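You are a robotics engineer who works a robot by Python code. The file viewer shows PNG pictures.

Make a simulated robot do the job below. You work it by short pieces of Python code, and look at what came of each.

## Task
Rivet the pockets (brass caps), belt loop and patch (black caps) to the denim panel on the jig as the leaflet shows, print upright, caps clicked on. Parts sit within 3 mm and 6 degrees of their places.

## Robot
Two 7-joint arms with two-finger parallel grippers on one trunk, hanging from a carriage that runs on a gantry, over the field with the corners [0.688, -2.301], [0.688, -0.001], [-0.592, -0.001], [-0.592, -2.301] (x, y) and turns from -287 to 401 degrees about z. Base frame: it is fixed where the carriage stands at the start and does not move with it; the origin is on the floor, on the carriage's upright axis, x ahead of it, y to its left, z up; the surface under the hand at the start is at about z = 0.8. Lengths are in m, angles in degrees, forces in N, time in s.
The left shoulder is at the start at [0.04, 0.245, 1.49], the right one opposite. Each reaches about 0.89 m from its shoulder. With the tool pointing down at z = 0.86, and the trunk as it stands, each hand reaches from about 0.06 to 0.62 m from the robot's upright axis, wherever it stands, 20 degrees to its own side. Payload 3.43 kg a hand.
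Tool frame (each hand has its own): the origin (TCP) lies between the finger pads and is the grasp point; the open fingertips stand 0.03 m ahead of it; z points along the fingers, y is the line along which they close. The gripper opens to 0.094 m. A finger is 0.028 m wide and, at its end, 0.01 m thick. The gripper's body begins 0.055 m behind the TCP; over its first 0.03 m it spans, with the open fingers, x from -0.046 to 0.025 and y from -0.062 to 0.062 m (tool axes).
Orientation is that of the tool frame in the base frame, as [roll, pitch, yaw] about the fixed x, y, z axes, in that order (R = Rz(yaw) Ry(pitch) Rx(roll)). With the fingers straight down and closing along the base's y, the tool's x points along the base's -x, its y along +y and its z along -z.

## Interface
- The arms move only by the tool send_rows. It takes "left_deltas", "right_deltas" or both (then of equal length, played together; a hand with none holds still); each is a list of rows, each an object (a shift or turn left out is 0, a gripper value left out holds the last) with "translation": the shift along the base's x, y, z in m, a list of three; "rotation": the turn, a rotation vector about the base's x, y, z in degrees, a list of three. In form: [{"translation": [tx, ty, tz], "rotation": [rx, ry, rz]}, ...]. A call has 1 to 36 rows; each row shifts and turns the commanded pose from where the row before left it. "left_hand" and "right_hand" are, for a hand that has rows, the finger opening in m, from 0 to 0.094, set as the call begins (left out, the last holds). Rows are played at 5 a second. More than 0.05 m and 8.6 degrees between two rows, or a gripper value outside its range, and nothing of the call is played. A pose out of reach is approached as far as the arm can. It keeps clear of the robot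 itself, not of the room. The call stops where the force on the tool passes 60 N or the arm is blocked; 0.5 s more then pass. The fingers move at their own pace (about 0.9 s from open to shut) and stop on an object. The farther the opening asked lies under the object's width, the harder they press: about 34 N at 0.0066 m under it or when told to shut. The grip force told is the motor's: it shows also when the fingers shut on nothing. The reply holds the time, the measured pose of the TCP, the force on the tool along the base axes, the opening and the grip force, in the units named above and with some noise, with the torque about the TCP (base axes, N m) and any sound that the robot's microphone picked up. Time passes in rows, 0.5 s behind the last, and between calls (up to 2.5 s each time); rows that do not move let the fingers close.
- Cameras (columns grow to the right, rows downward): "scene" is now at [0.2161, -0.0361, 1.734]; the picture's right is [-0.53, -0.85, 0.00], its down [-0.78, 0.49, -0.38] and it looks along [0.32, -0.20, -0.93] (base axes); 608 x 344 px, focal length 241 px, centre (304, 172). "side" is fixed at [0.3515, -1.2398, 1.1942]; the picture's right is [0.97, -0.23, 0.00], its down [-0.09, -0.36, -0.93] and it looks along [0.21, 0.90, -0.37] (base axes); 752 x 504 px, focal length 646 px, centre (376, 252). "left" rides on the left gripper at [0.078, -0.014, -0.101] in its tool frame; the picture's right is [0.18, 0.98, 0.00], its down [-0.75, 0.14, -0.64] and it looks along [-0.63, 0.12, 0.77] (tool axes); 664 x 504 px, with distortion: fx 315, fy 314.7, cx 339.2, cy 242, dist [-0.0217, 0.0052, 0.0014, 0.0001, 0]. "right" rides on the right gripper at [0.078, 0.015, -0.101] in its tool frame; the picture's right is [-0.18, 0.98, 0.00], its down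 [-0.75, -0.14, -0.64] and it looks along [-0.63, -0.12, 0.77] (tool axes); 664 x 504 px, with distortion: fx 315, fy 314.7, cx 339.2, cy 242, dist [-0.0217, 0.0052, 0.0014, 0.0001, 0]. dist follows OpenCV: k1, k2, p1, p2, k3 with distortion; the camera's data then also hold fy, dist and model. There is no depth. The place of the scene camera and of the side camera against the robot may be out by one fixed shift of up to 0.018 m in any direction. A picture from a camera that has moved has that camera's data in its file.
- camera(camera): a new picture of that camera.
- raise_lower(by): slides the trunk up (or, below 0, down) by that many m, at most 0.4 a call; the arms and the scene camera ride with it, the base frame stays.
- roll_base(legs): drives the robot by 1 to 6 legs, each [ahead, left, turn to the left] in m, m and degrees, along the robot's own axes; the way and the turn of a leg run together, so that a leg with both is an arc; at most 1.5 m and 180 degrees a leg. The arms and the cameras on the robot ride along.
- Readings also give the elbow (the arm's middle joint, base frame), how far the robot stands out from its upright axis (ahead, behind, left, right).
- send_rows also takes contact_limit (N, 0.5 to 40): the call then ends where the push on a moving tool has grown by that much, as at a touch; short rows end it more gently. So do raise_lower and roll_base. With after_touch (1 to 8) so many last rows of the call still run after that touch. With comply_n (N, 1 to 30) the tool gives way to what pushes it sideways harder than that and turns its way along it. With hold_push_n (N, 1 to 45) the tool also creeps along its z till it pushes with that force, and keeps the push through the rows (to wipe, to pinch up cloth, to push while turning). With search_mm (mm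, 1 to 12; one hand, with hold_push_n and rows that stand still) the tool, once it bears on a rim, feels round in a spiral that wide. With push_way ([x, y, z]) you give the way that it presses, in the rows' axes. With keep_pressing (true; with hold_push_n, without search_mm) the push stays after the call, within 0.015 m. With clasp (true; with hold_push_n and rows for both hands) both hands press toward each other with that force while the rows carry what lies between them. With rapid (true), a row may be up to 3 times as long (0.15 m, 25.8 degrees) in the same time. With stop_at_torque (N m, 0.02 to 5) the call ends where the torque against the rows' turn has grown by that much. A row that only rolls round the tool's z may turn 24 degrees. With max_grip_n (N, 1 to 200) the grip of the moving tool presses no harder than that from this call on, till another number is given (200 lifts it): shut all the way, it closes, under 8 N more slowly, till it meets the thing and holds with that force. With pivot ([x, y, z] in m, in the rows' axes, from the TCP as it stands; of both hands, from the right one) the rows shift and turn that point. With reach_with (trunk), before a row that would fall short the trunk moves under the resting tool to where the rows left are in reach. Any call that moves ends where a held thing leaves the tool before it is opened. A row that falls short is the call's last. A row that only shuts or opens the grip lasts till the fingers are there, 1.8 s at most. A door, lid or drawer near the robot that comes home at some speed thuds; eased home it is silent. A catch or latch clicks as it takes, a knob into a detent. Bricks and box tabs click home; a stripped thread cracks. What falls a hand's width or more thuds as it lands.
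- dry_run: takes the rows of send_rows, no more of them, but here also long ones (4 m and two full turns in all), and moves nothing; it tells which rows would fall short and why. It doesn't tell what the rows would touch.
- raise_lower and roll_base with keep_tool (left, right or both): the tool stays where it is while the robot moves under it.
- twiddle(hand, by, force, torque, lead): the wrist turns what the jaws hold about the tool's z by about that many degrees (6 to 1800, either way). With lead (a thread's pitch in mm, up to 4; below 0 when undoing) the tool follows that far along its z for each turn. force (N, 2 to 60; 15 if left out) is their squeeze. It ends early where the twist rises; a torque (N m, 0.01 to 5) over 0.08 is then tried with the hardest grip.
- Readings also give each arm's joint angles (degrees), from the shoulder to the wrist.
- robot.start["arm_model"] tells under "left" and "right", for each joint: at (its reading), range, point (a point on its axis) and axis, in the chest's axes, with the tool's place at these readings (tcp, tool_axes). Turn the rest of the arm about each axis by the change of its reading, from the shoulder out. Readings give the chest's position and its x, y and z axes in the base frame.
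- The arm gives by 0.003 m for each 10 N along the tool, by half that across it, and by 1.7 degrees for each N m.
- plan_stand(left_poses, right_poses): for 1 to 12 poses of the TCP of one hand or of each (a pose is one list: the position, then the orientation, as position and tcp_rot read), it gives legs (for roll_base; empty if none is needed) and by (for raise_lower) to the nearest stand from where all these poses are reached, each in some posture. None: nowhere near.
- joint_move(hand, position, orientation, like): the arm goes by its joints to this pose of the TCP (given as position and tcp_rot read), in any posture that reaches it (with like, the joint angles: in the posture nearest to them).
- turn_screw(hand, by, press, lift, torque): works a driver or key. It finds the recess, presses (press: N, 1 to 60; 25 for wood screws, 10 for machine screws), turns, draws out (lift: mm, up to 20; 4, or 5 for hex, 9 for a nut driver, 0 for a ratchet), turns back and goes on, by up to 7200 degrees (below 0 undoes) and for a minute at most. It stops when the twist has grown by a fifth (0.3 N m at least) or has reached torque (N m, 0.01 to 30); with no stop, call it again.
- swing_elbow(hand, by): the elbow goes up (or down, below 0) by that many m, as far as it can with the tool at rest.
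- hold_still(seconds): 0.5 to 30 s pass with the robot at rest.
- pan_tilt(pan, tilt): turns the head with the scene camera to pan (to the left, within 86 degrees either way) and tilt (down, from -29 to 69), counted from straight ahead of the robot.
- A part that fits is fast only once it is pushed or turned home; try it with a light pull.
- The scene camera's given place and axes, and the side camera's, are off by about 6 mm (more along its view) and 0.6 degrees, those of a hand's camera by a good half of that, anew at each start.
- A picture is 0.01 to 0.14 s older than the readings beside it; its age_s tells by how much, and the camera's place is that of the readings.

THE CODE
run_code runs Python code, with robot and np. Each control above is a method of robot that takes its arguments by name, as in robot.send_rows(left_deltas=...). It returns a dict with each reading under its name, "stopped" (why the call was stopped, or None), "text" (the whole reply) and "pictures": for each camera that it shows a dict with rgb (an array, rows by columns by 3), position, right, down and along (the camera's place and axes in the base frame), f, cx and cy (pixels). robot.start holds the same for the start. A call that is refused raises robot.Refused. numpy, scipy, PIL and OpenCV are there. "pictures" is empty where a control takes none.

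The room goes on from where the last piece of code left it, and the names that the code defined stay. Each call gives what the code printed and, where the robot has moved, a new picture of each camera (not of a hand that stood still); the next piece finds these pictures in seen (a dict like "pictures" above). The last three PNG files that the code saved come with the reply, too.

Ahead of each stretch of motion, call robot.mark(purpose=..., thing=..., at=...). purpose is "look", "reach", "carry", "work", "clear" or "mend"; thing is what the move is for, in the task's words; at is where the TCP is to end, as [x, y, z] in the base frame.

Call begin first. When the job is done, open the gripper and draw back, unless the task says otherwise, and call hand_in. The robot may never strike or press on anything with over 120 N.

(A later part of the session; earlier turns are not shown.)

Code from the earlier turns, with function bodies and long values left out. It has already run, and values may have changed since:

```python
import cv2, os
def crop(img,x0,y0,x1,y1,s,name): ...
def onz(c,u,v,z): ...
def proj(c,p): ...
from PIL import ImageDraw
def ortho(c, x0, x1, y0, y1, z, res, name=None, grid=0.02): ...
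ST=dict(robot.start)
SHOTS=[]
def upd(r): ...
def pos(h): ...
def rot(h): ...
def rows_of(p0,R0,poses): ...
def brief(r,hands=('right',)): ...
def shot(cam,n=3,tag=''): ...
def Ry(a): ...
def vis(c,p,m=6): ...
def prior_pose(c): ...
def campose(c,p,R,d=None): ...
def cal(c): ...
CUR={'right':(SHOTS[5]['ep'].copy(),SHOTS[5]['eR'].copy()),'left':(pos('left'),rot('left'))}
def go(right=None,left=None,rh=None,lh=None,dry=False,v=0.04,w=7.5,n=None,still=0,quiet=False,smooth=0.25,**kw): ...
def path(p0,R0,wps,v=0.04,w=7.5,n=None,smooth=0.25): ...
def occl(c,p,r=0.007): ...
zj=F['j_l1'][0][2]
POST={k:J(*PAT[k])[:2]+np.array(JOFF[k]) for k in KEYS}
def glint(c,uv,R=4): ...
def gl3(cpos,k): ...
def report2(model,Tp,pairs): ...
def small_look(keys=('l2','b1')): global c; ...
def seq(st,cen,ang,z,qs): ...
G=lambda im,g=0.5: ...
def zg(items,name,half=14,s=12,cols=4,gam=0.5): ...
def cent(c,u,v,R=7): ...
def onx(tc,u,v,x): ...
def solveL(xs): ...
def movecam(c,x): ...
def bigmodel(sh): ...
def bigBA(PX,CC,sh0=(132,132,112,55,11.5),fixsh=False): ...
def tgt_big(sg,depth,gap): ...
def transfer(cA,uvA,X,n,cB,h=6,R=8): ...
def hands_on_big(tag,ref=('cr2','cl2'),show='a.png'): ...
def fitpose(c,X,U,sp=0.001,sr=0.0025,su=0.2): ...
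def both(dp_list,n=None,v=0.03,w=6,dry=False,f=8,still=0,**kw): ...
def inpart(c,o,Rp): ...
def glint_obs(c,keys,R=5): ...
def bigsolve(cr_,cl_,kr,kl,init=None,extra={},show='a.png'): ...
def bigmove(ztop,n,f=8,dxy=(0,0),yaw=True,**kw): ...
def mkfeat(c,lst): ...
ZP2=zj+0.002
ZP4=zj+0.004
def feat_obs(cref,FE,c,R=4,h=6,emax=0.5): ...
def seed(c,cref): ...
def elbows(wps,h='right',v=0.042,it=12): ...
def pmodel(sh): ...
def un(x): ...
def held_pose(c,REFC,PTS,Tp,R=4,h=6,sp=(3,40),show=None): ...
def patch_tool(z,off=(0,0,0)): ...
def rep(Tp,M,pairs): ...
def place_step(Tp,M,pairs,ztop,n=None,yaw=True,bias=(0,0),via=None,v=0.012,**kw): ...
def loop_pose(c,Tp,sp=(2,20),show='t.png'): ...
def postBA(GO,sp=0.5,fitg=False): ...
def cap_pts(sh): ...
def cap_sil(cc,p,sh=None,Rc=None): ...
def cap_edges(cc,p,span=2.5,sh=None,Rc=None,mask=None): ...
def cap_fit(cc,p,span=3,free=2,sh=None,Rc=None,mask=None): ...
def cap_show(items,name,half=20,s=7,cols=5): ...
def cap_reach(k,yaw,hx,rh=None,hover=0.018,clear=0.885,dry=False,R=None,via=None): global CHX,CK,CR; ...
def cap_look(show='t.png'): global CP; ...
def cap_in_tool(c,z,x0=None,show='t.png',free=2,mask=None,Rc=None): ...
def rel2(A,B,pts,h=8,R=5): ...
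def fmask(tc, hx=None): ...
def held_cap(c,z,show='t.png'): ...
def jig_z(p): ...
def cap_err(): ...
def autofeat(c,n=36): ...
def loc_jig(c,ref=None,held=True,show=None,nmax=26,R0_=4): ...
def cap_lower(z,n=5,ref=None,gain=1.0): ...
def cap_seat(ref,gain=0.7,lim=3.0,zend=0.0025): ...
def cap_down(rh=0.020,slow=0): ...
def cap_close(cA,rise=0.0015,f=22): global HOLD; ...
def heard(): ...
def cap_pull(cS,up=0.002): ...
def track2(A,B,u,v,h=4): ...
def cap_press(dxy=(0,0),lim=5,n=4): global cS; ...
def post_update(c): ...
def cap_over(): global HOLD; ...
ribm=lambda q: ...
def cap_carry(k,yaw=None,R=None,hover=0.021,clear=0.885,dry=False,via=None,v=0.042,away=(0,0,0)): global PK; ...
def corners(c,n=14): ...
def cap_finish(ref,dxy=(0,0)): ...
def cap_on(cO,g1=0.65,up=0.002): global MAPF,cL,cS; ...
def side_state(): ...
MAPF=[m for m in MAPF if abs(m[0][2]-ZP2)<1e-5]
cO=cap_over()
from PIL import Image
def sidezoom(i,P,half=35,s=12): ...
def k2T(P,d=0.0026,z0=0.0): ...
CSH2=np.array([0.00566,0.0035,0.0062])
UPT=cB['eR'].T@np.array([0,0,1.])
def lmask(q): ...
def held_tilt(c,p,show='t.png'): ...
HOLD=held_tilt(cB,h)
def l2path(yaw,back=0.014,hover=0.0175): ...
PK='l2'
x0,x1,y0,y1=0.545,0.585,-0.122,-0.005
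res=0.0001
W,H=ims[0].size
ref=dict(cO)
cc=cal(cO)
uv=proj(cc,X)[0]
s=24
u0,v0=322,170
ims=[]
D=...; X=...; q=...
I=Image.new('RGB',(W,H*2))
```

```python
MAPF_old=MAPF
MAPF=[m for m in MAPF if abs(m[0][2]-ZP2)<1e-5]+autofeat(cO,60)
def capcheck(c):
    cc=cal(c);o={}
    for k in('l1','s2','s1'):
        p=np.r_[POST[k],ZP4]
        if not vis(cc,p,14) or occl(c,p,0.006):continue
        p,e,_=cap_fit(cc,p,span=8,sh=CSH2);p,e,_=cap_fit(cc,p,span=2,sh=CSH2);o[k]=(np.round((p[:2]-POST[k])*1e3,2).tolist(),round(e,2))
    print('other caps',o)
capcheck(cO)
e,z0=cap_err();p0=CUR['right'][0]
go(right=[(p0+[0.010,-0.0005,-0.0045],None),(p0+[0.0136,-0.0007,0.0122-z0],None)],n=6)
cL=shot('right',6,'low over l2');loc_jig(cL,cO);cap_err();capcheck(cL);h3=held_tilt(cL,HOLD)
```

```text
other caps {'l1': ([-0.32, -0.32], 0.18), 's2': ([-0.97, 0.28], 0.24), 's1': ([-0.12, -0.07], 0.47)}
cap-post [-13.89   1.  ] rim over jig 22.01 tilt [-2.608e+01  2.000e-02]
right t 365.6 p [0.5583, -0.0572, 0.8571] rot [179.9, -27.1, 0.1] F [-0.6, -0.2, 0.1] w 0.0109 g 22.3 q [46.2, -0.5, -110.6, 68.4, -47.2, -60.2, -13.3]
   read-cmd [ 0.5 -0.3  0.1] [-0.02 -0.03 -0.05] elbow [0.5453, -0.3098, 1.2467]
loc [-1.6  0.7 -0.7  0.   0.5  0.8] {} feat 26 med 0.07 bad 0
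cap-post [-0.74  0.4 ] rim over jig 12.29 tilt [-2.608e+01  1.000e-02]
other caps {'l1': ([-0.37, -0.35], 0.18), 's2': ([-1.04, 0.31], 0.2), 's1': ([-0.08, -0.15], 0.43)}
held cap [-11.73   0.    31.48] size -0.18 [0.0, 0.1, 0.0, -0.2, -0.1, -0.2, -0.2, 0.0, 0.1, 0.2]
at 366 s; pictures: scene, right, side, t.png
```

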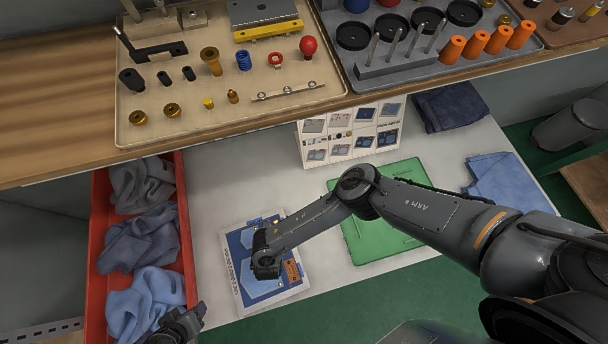

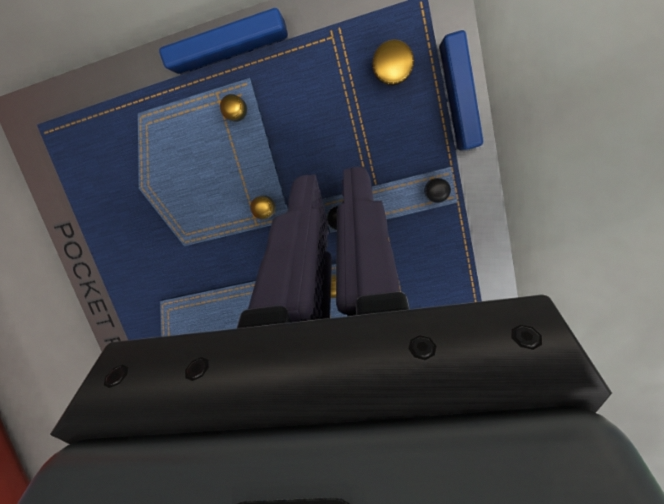

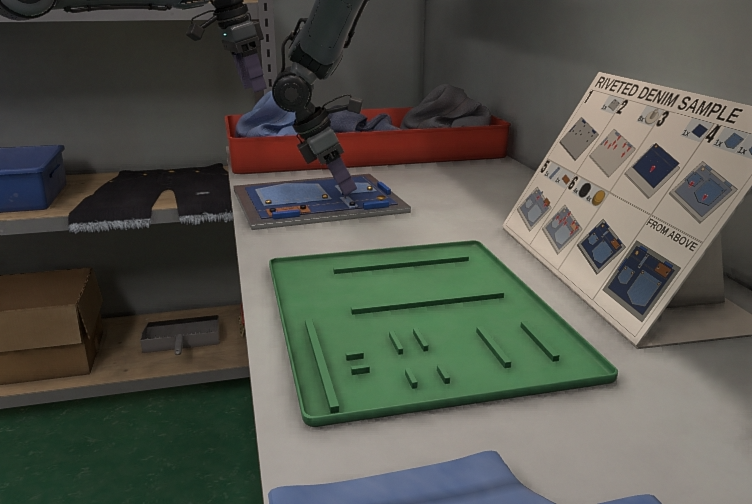

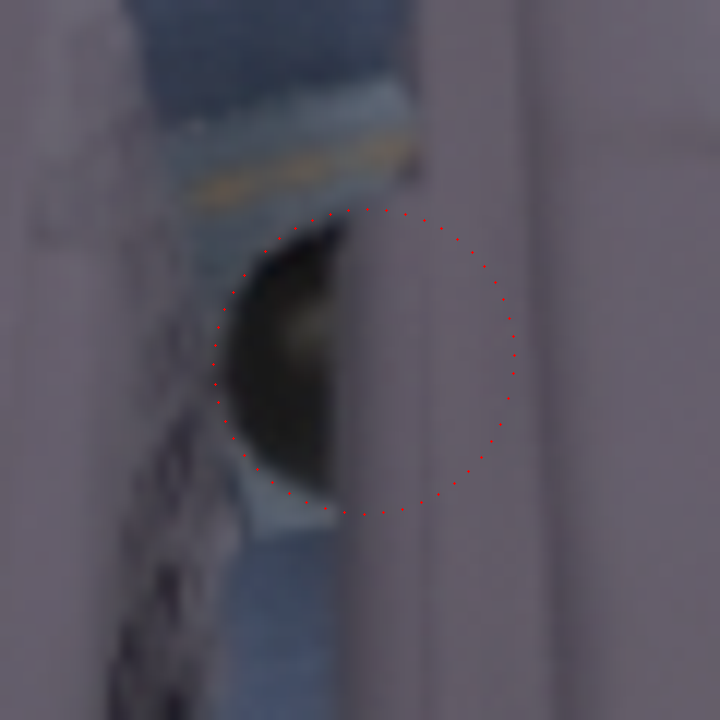

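```python
e,z0=cap_err();d=np.r_[-0.6*e,0];rows=[{'translation':[float(d[0]),float(d[1]),-0.0014]}];z=z0-0.0014
while z>0.001: rows.append({'translation':[0,0,-0.0011]});z-=0.0011
robot.mark(purpose='work',thing='black cap',at=[float(x) for x in np.r_[POST[PK],zj+0.004]-CUR['right'][1]@HOLD])
r=upd(robot.send_rows(right_deltas=rows,contact_limit=4.0));brief(r);print(len(rows),'rows',r['right_wrist_torque']);hd=heard();print(hd)
cS=shot('right',6,'seat l2');loc_jig(cS,cL);cap_err();capcheck(cS);h3=held_tilt(cS,HOLD)
```

```text
cap-post [-0.74  0.4 ] rim over jig 12.29 tilt [-2.608e+01  1.000e-02]
right t 368.0 p [0.5586, -0.0568, 0.8491] rot [179.9, -27.1, 0.0] F [0.6, -0.9, 0.3] w 0.0109 g 22.1 q [45.9, -1.1, -111.7, 66.8, -45.6, -59.3, -14.1]
STOPPED stopped in row 9 (right hand): the force on the tool changed by as much as was asked; the commanded pose now lies on the row's line, as far along as the tool got
  > heard: snap
10 rows [0.0, -0.03, -0.03]
['heard: snap']
loc [-1.5  0.2 -0.2  0.8  0.3  2.5] {} feat 26 med 0.1 bad 0
cap-post [-0.63  0.31] rim over jig 5.13 tilt [-2.608e+01 -1.000e-02]
other caps {'l1': ([-0.27, -0.46], 0.18), 's2': ([-1.0, 0.25], 0.25), 's1': ([-0.13, 0.0], 0.43)}
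held cap [-11.74   0.    31.47] size -0.19 [0.0, 0.1, 0.0, -0.1, -0.1, -0.2, -0.2, 0.0, 0.1, 0.2]
at 368 s; pictures: scene, right, side, t.png
```

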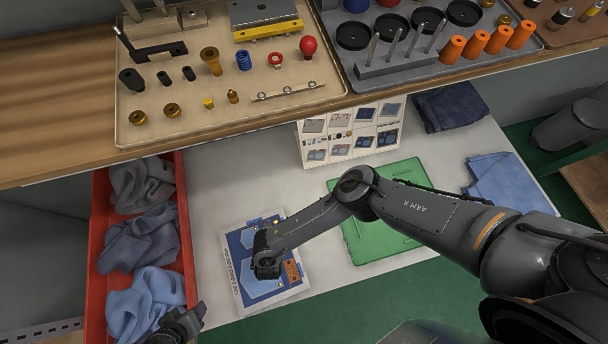

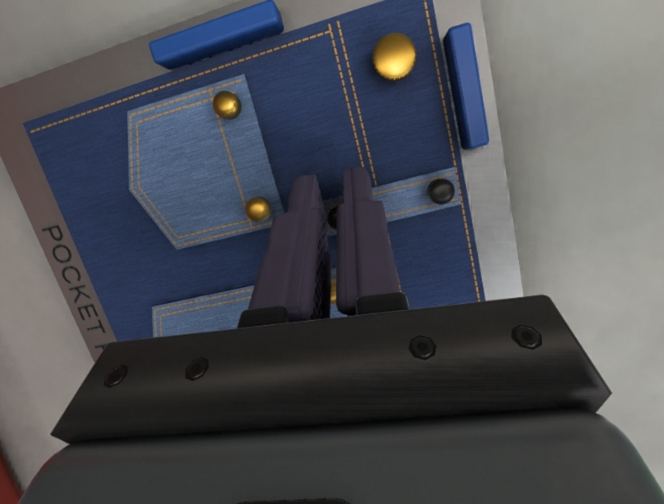

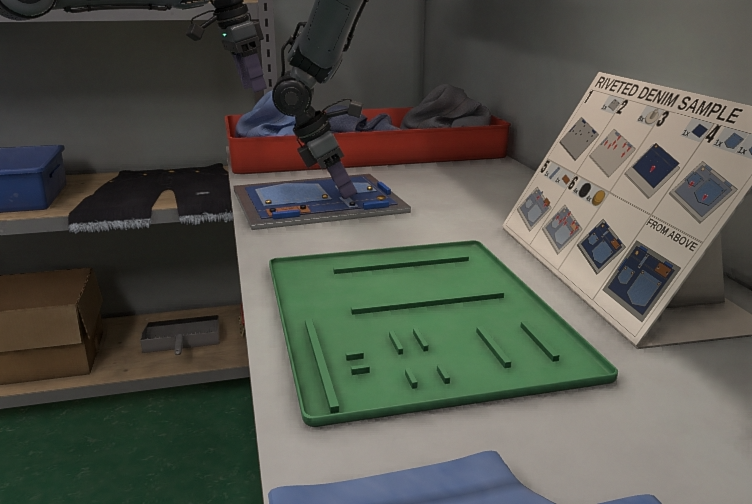

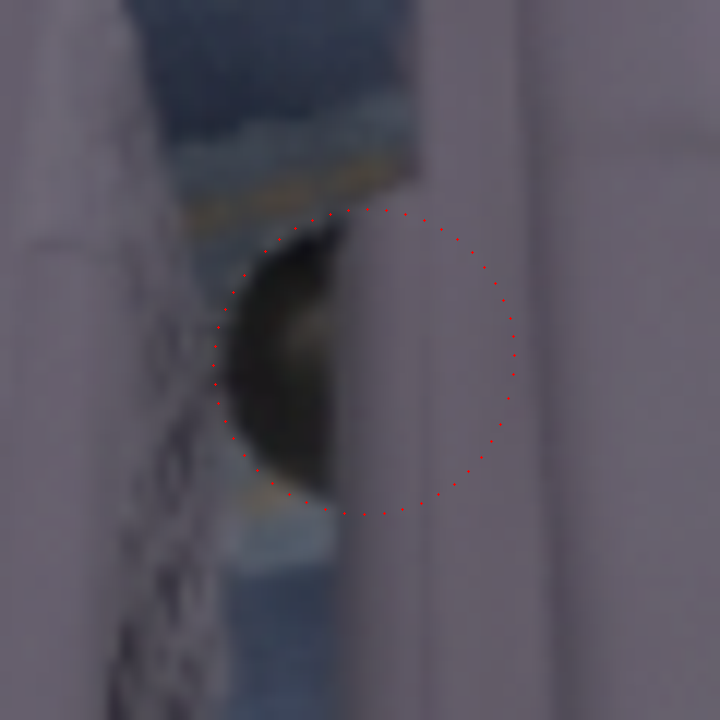

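```python
print(cap_pull(cS,up=0.0014))
```

```text
F [0.16, -0.77, -0.42] [0.4, 0.0, -0.4] None []
hand rose (readings) 1.3 | cap against the denim [ 0.01 -0.03  0.54] tilt [0.05 0.15 0.02] n 14
side px {'corner p': [-0.19, -0.06], 'corner button': [-0.2, -0.18], 'button': [-0.31, -0.41], 'jig': [0.01, -0.0]}
(array([ 0.00852503, -0.02541239,  0.54425974]), np.float64(1.3091085560211768))
at 369 s; pictures: scene, side
```

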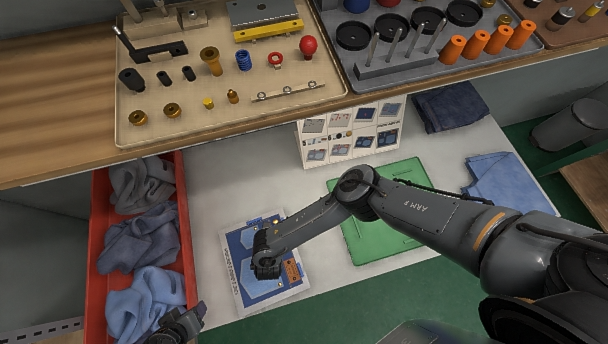

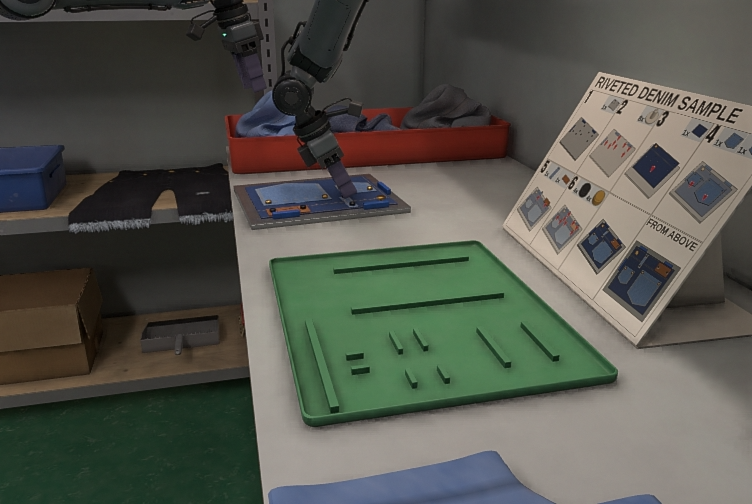

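```python
cD=cap_finish(cS,(0,0)); capcheck(cD)
```

```text
F [-0.6, -0.1, 1.9] stopped in row 4 (right hand): the force on the tool changed by as much as was asked; the commanded pose now lies on the row's line, as far along as the tool got []
open 0.0199 None
loc [-2.1  0.6 -1.4  0.2  0.3  0.6] {} feat 26 med 0.11 bad 0
panel against start {'corner p': [0.67, -0.08], 'corner button': [0.68, 0.07], 'button': [0.7, -0.16], 'jig': [-0.03, 0.01]}
cap on post [-0.42 -0.46] 0.23
other caps {'l1': ([-0.24, -0.4], 0.16), 's1': ([-0.05, -0.1], 0.42)}
at 371 s; pictures: scene, right, side
```

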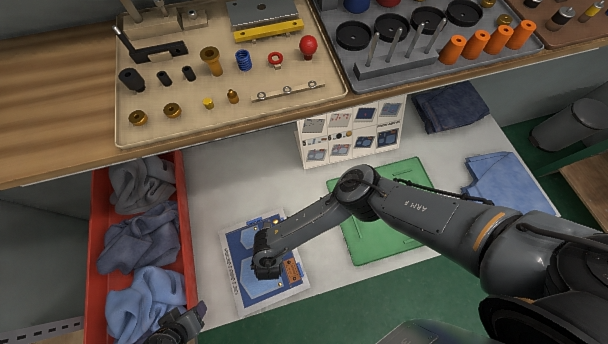

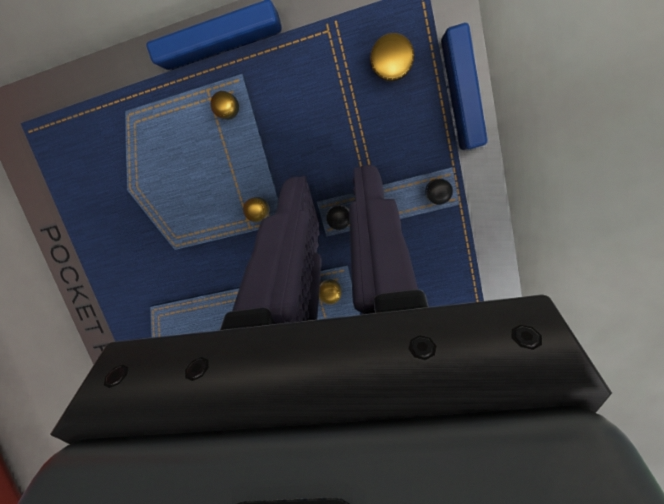

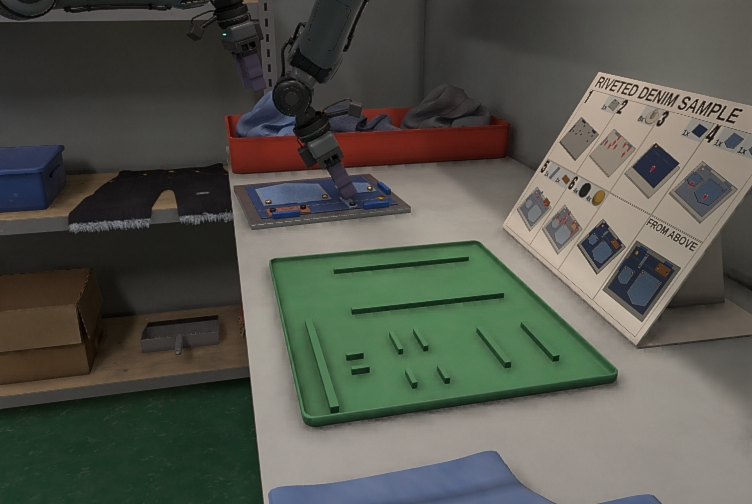

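```python
p0,R0=CUR['right'];RE=Ry(-8)@R0
print(np.round(R0[:,2],2),np.round(RE[:,2],2))
PE=np.array([0.41,-0.13,1.02])
wE=[(p0+[-0.003,0,0.025],None),(PE,RE)]
go(right=wE,dry=True);elbows(wE)
ce=campose(cD,PE,RE);print({k:np.round(proj(ce,np.r_[v,ZP4])[0]).tolist() for k,v in POST.items()})
print(ST['left_elbow'],pos('left'))
```

```text
[ 0.45  0.   -0.89] [ 0.57  0.   -0.82]
10 every row is in reach
max elbow x [ 0.545 -0.314  1.244  0.   ] end [ 0.528 -0.413  1.214  2.787] [  37.   15. -114.  117.   -0. -110.  -54.]
{'s1': [217.0, 37.0], 's2': [229.0, 84.0], 'l1': [312.0, 73.0], 'l2': [267.0, 87.0], 'b1': [263.0, 125.0], 'b2': [288.0, 227.0], 'p1': [324.0, 165.0], 'p2': [336.0, 218.0]}
[0.0463, -0.0265, 1.1949] [0.4101 0.1601 1.0278]
at 371 s; pictures: scene, side
```

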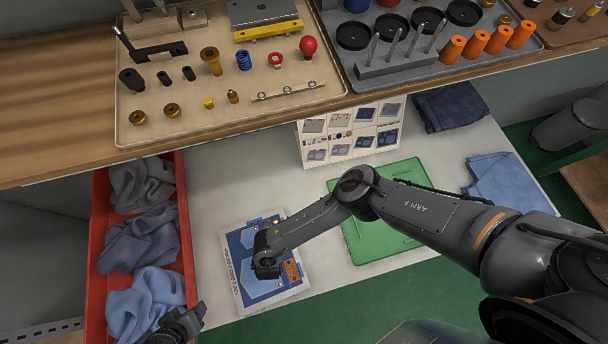

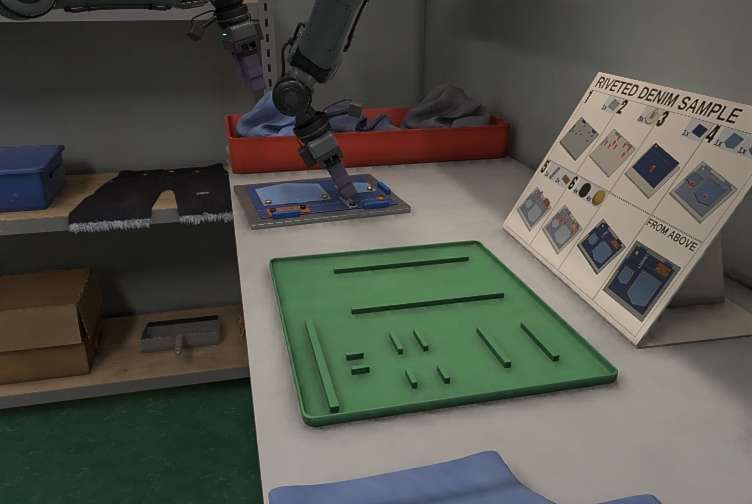

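```python
for a,PE in ((5,[0.47,-0.13,1.0]),(12,[0.48,-0.14,1.0]),(20,[0.50,-0.15,1.0])):
    RE=Ry(a)@R0;PE=np.array(PE)
    wE=[(p0+[-0.003,0,0.025],None),(PE,RE)]
    go(right=wE,dry=True);elbows(wE)
    ce=campose(cD,PE,RE);print({k:np.round(proj(ce,np.r_[v,ZP4])[0]).tolist() for k,v in POST.items()})
```

```text
9 every row is in reach
max elbow x [ 0.548 -0.333  1.24   0.   ] end [ 0.383 -0.459  1.158  0.   ] [   4.   16.  -58.  113.  -61. -101.  -45.]
{'s1': [188.0, 26.0], 's2': [209.0, 87.0], 'l1': [305.0, 74.0], 'l2': [253.0, 91.0], 'b1': [252.0, 136.0], 'b2': [288.0, 245.0], 'p1': [323.0, 180.0], 'p2': [338.0, 235.0]}
9 every row is in reach
max elbow x [ 0.549 -0.334  1.24   0.   ] end [ 0.332 -0.453  1.152  0.   ] [  -5.   12.  -43.  114.  -61. -100.  -60.]
{'s1': [160.0, 5.0], 's2': [187.0, 72.0], 'l1': [288.0, 58.0], 'l2': [235.0, 76.0], 'b1': [236.0, 123.0], 'b2': [277.0, 232.0], 'p1': [310.0, 169.0], 'p2': [326.0, 222.0]}
9 every row is in reach
max elbow x [ 0.634 -0.371  1.345  0.   ] end [ 0.634 -0.371  1.345  0.   ] [  67.   13. -112.  111.  -76.  -37.   25.]
{'s1': [131.0, -5.0], 's2': [166.0, 67.0], 'l1': [272.0, 52.0], 'l2': [217.0, 71.0], 'b1': [221.0, 120.0], 'b2': [269.0, 224.0], 'p1': [299.0, 164.0], 'p2': [316.0, 215.0]}
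at 371 s; pictures: scene, side
```

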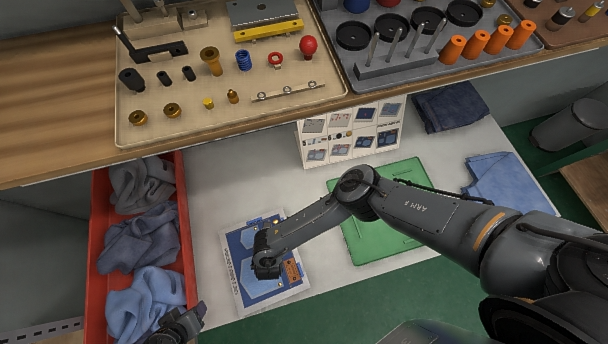

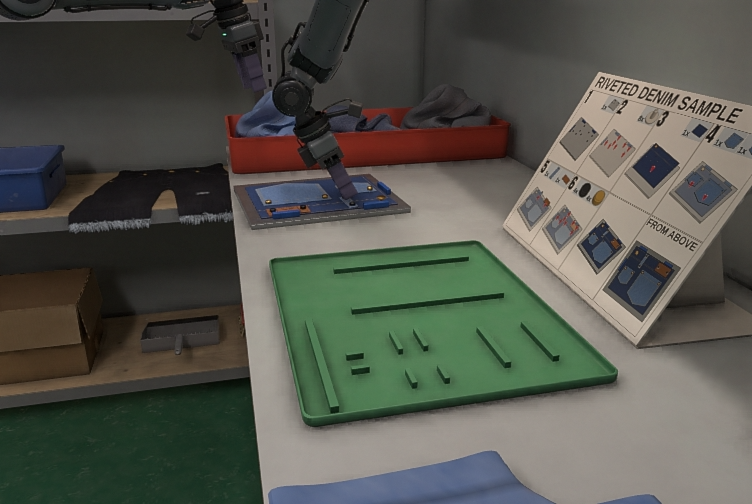

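```python
PE=np.array([0.475,-0.09,0.965]);RE=Ry(4)@R0
wE=[(p0+[-0.003,0,0.025],None),(PE,RE)]
o=elbows(wE);r=go(right=wE,dry=True)
if o[:,0].max()<0.59 and 'every row is in reach' in r['text']:
    robot.mark(purpose='clear',thing='denim panel',at=[float(x) for x in PE])
    PP=path(p0,R0,wE,0.035);rows=rows_of(p0,R0,PP)
    k=next(i for i,(p,R) in enumerate(PP) if p[2]-p0[2]>0.018)+1
    r=upd(robot.send_rows(right_deltas=rows[:k]));brief(r)
    if not r['stopped']:
        r=upd(robot.send_rows(right_deltas=rows[k:],right_hand=0.09));brief(r);print(r['right_elbow'])
    CUR['right']=(pos('right'),rot('right'))
    cE=shot('right',8,'end');side_state()
```

```text
max elbow x [ 0.546 -0.329  1.239  0.   ] end [ 0.43  -0.412  1.164  0.   ] [ 15.  11. -68.  99. -66. -96. -30.]
8 every row is in reach
right t 372.2 p [0.5471, -0.06, 0.882] rot [180.0, -27.1, 0.1] F [0.2, 0.3, -0.1] w 0.0199 g 0.1 q [45.3, 1.9, -106.0, 74.8, -54.1, -65.3, -9.9]
right t 373.8 p [0.4747, -0.0888, 0.9651] rot [179.8, -23.2, 0.0] F [0.8, 0.3, 0.2] w 0.0903 g 0.0 q [12.9, 7.7, -64.3, 97.0, -78.5, -98.0, -22.0]
[0.4169, -0.3953, 1.1639]
panel against start {'corner p': [0.7, -0.1], 'corner button': [0.7, 0.09], 'button': [0.66, -0.21], 'jig': [-0.13, 0.01]}
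at 374 s; pictures: scene, right, side
```

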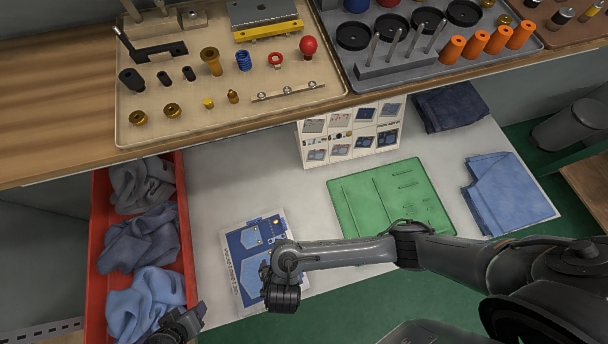

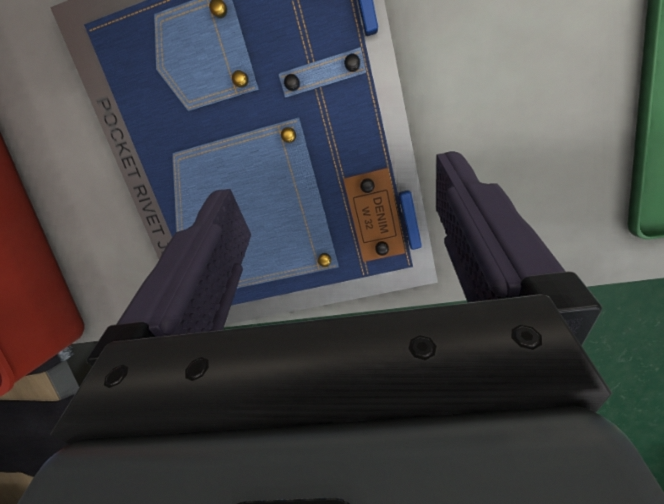

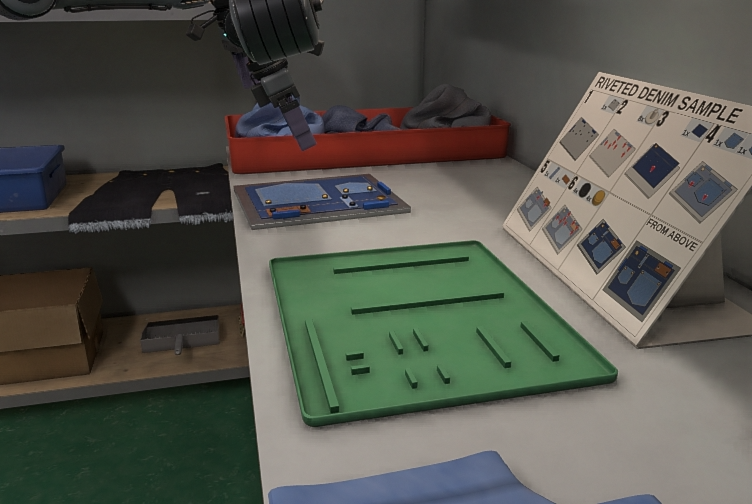

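```python
cE['ep'],cE['eR']=prior_pose(cE);k=cal(cE)
im=ortho(k,0.37,0.68,-0.15,0.10,zj+0.003,0.0004)
Image.fromarray(G(im,0.75)).rotate(90,expand=True).save('a.png')
s=shot('side',16,'final')
src=np.float32([[640,238],[681,267],[646,322],[601,289]]);dst=np.float32([[40,40],[640,40],[640,640],[40,640]])
Image.fromarray(G(cv2.warpPerspective(s['rgb'],cv2.getPerspectiveTransform(src,dst),(680,680),flags=cv2.INTER_CUBIC),0.65)).save('b.png')
crop(G(s['rgb'],0.7),228,168,418,234,7,'t.png')
```

```text
at 374 s; pictures: a.png, b.png, t.png
```

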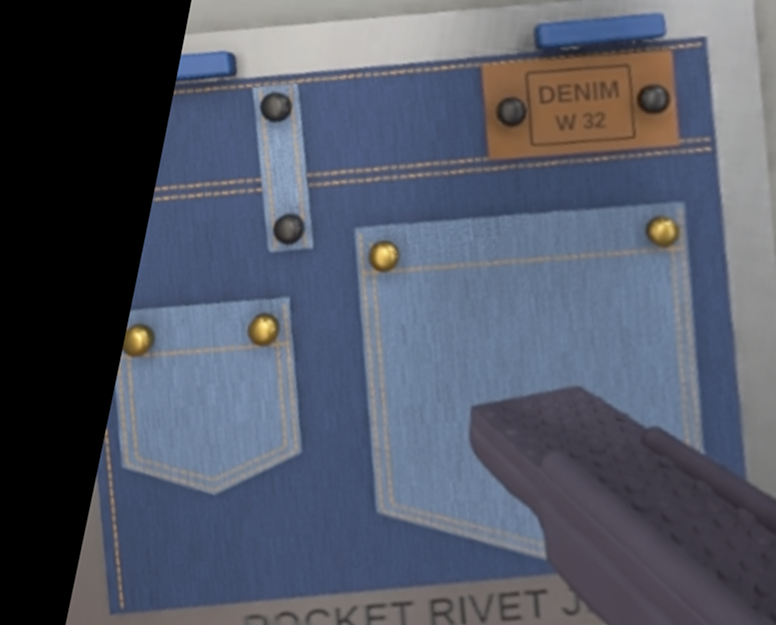

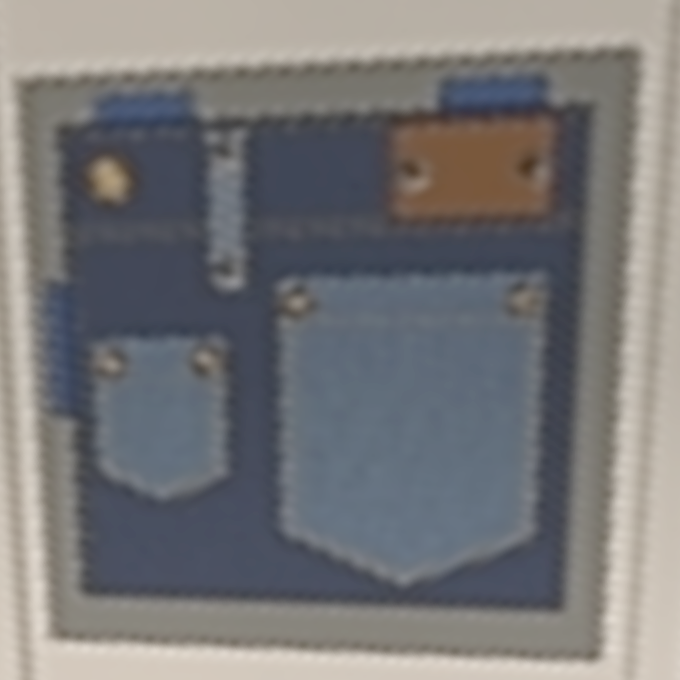

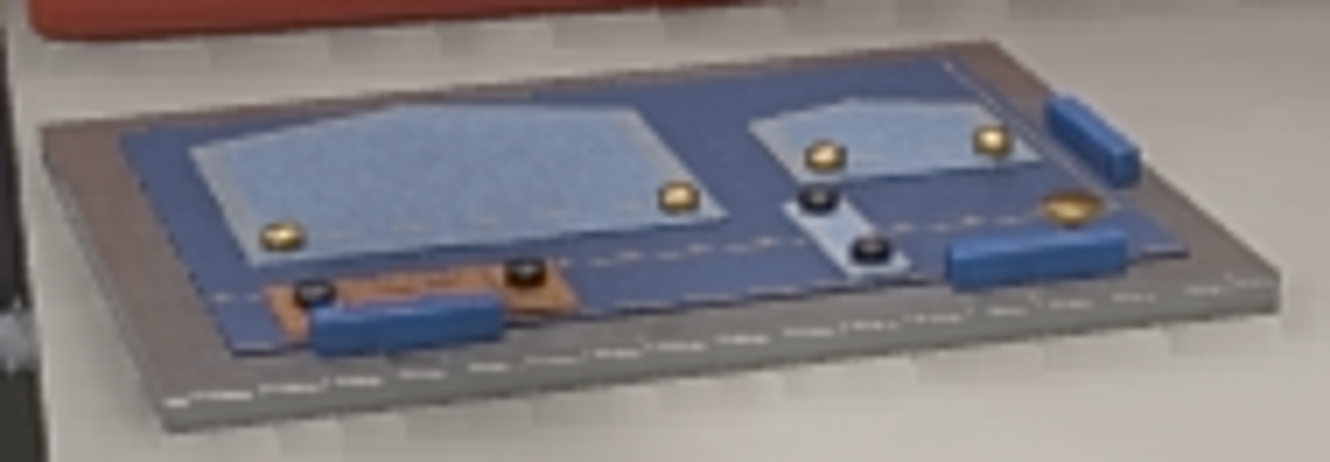

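Request:
hand_in()

```text
Handed in.
```

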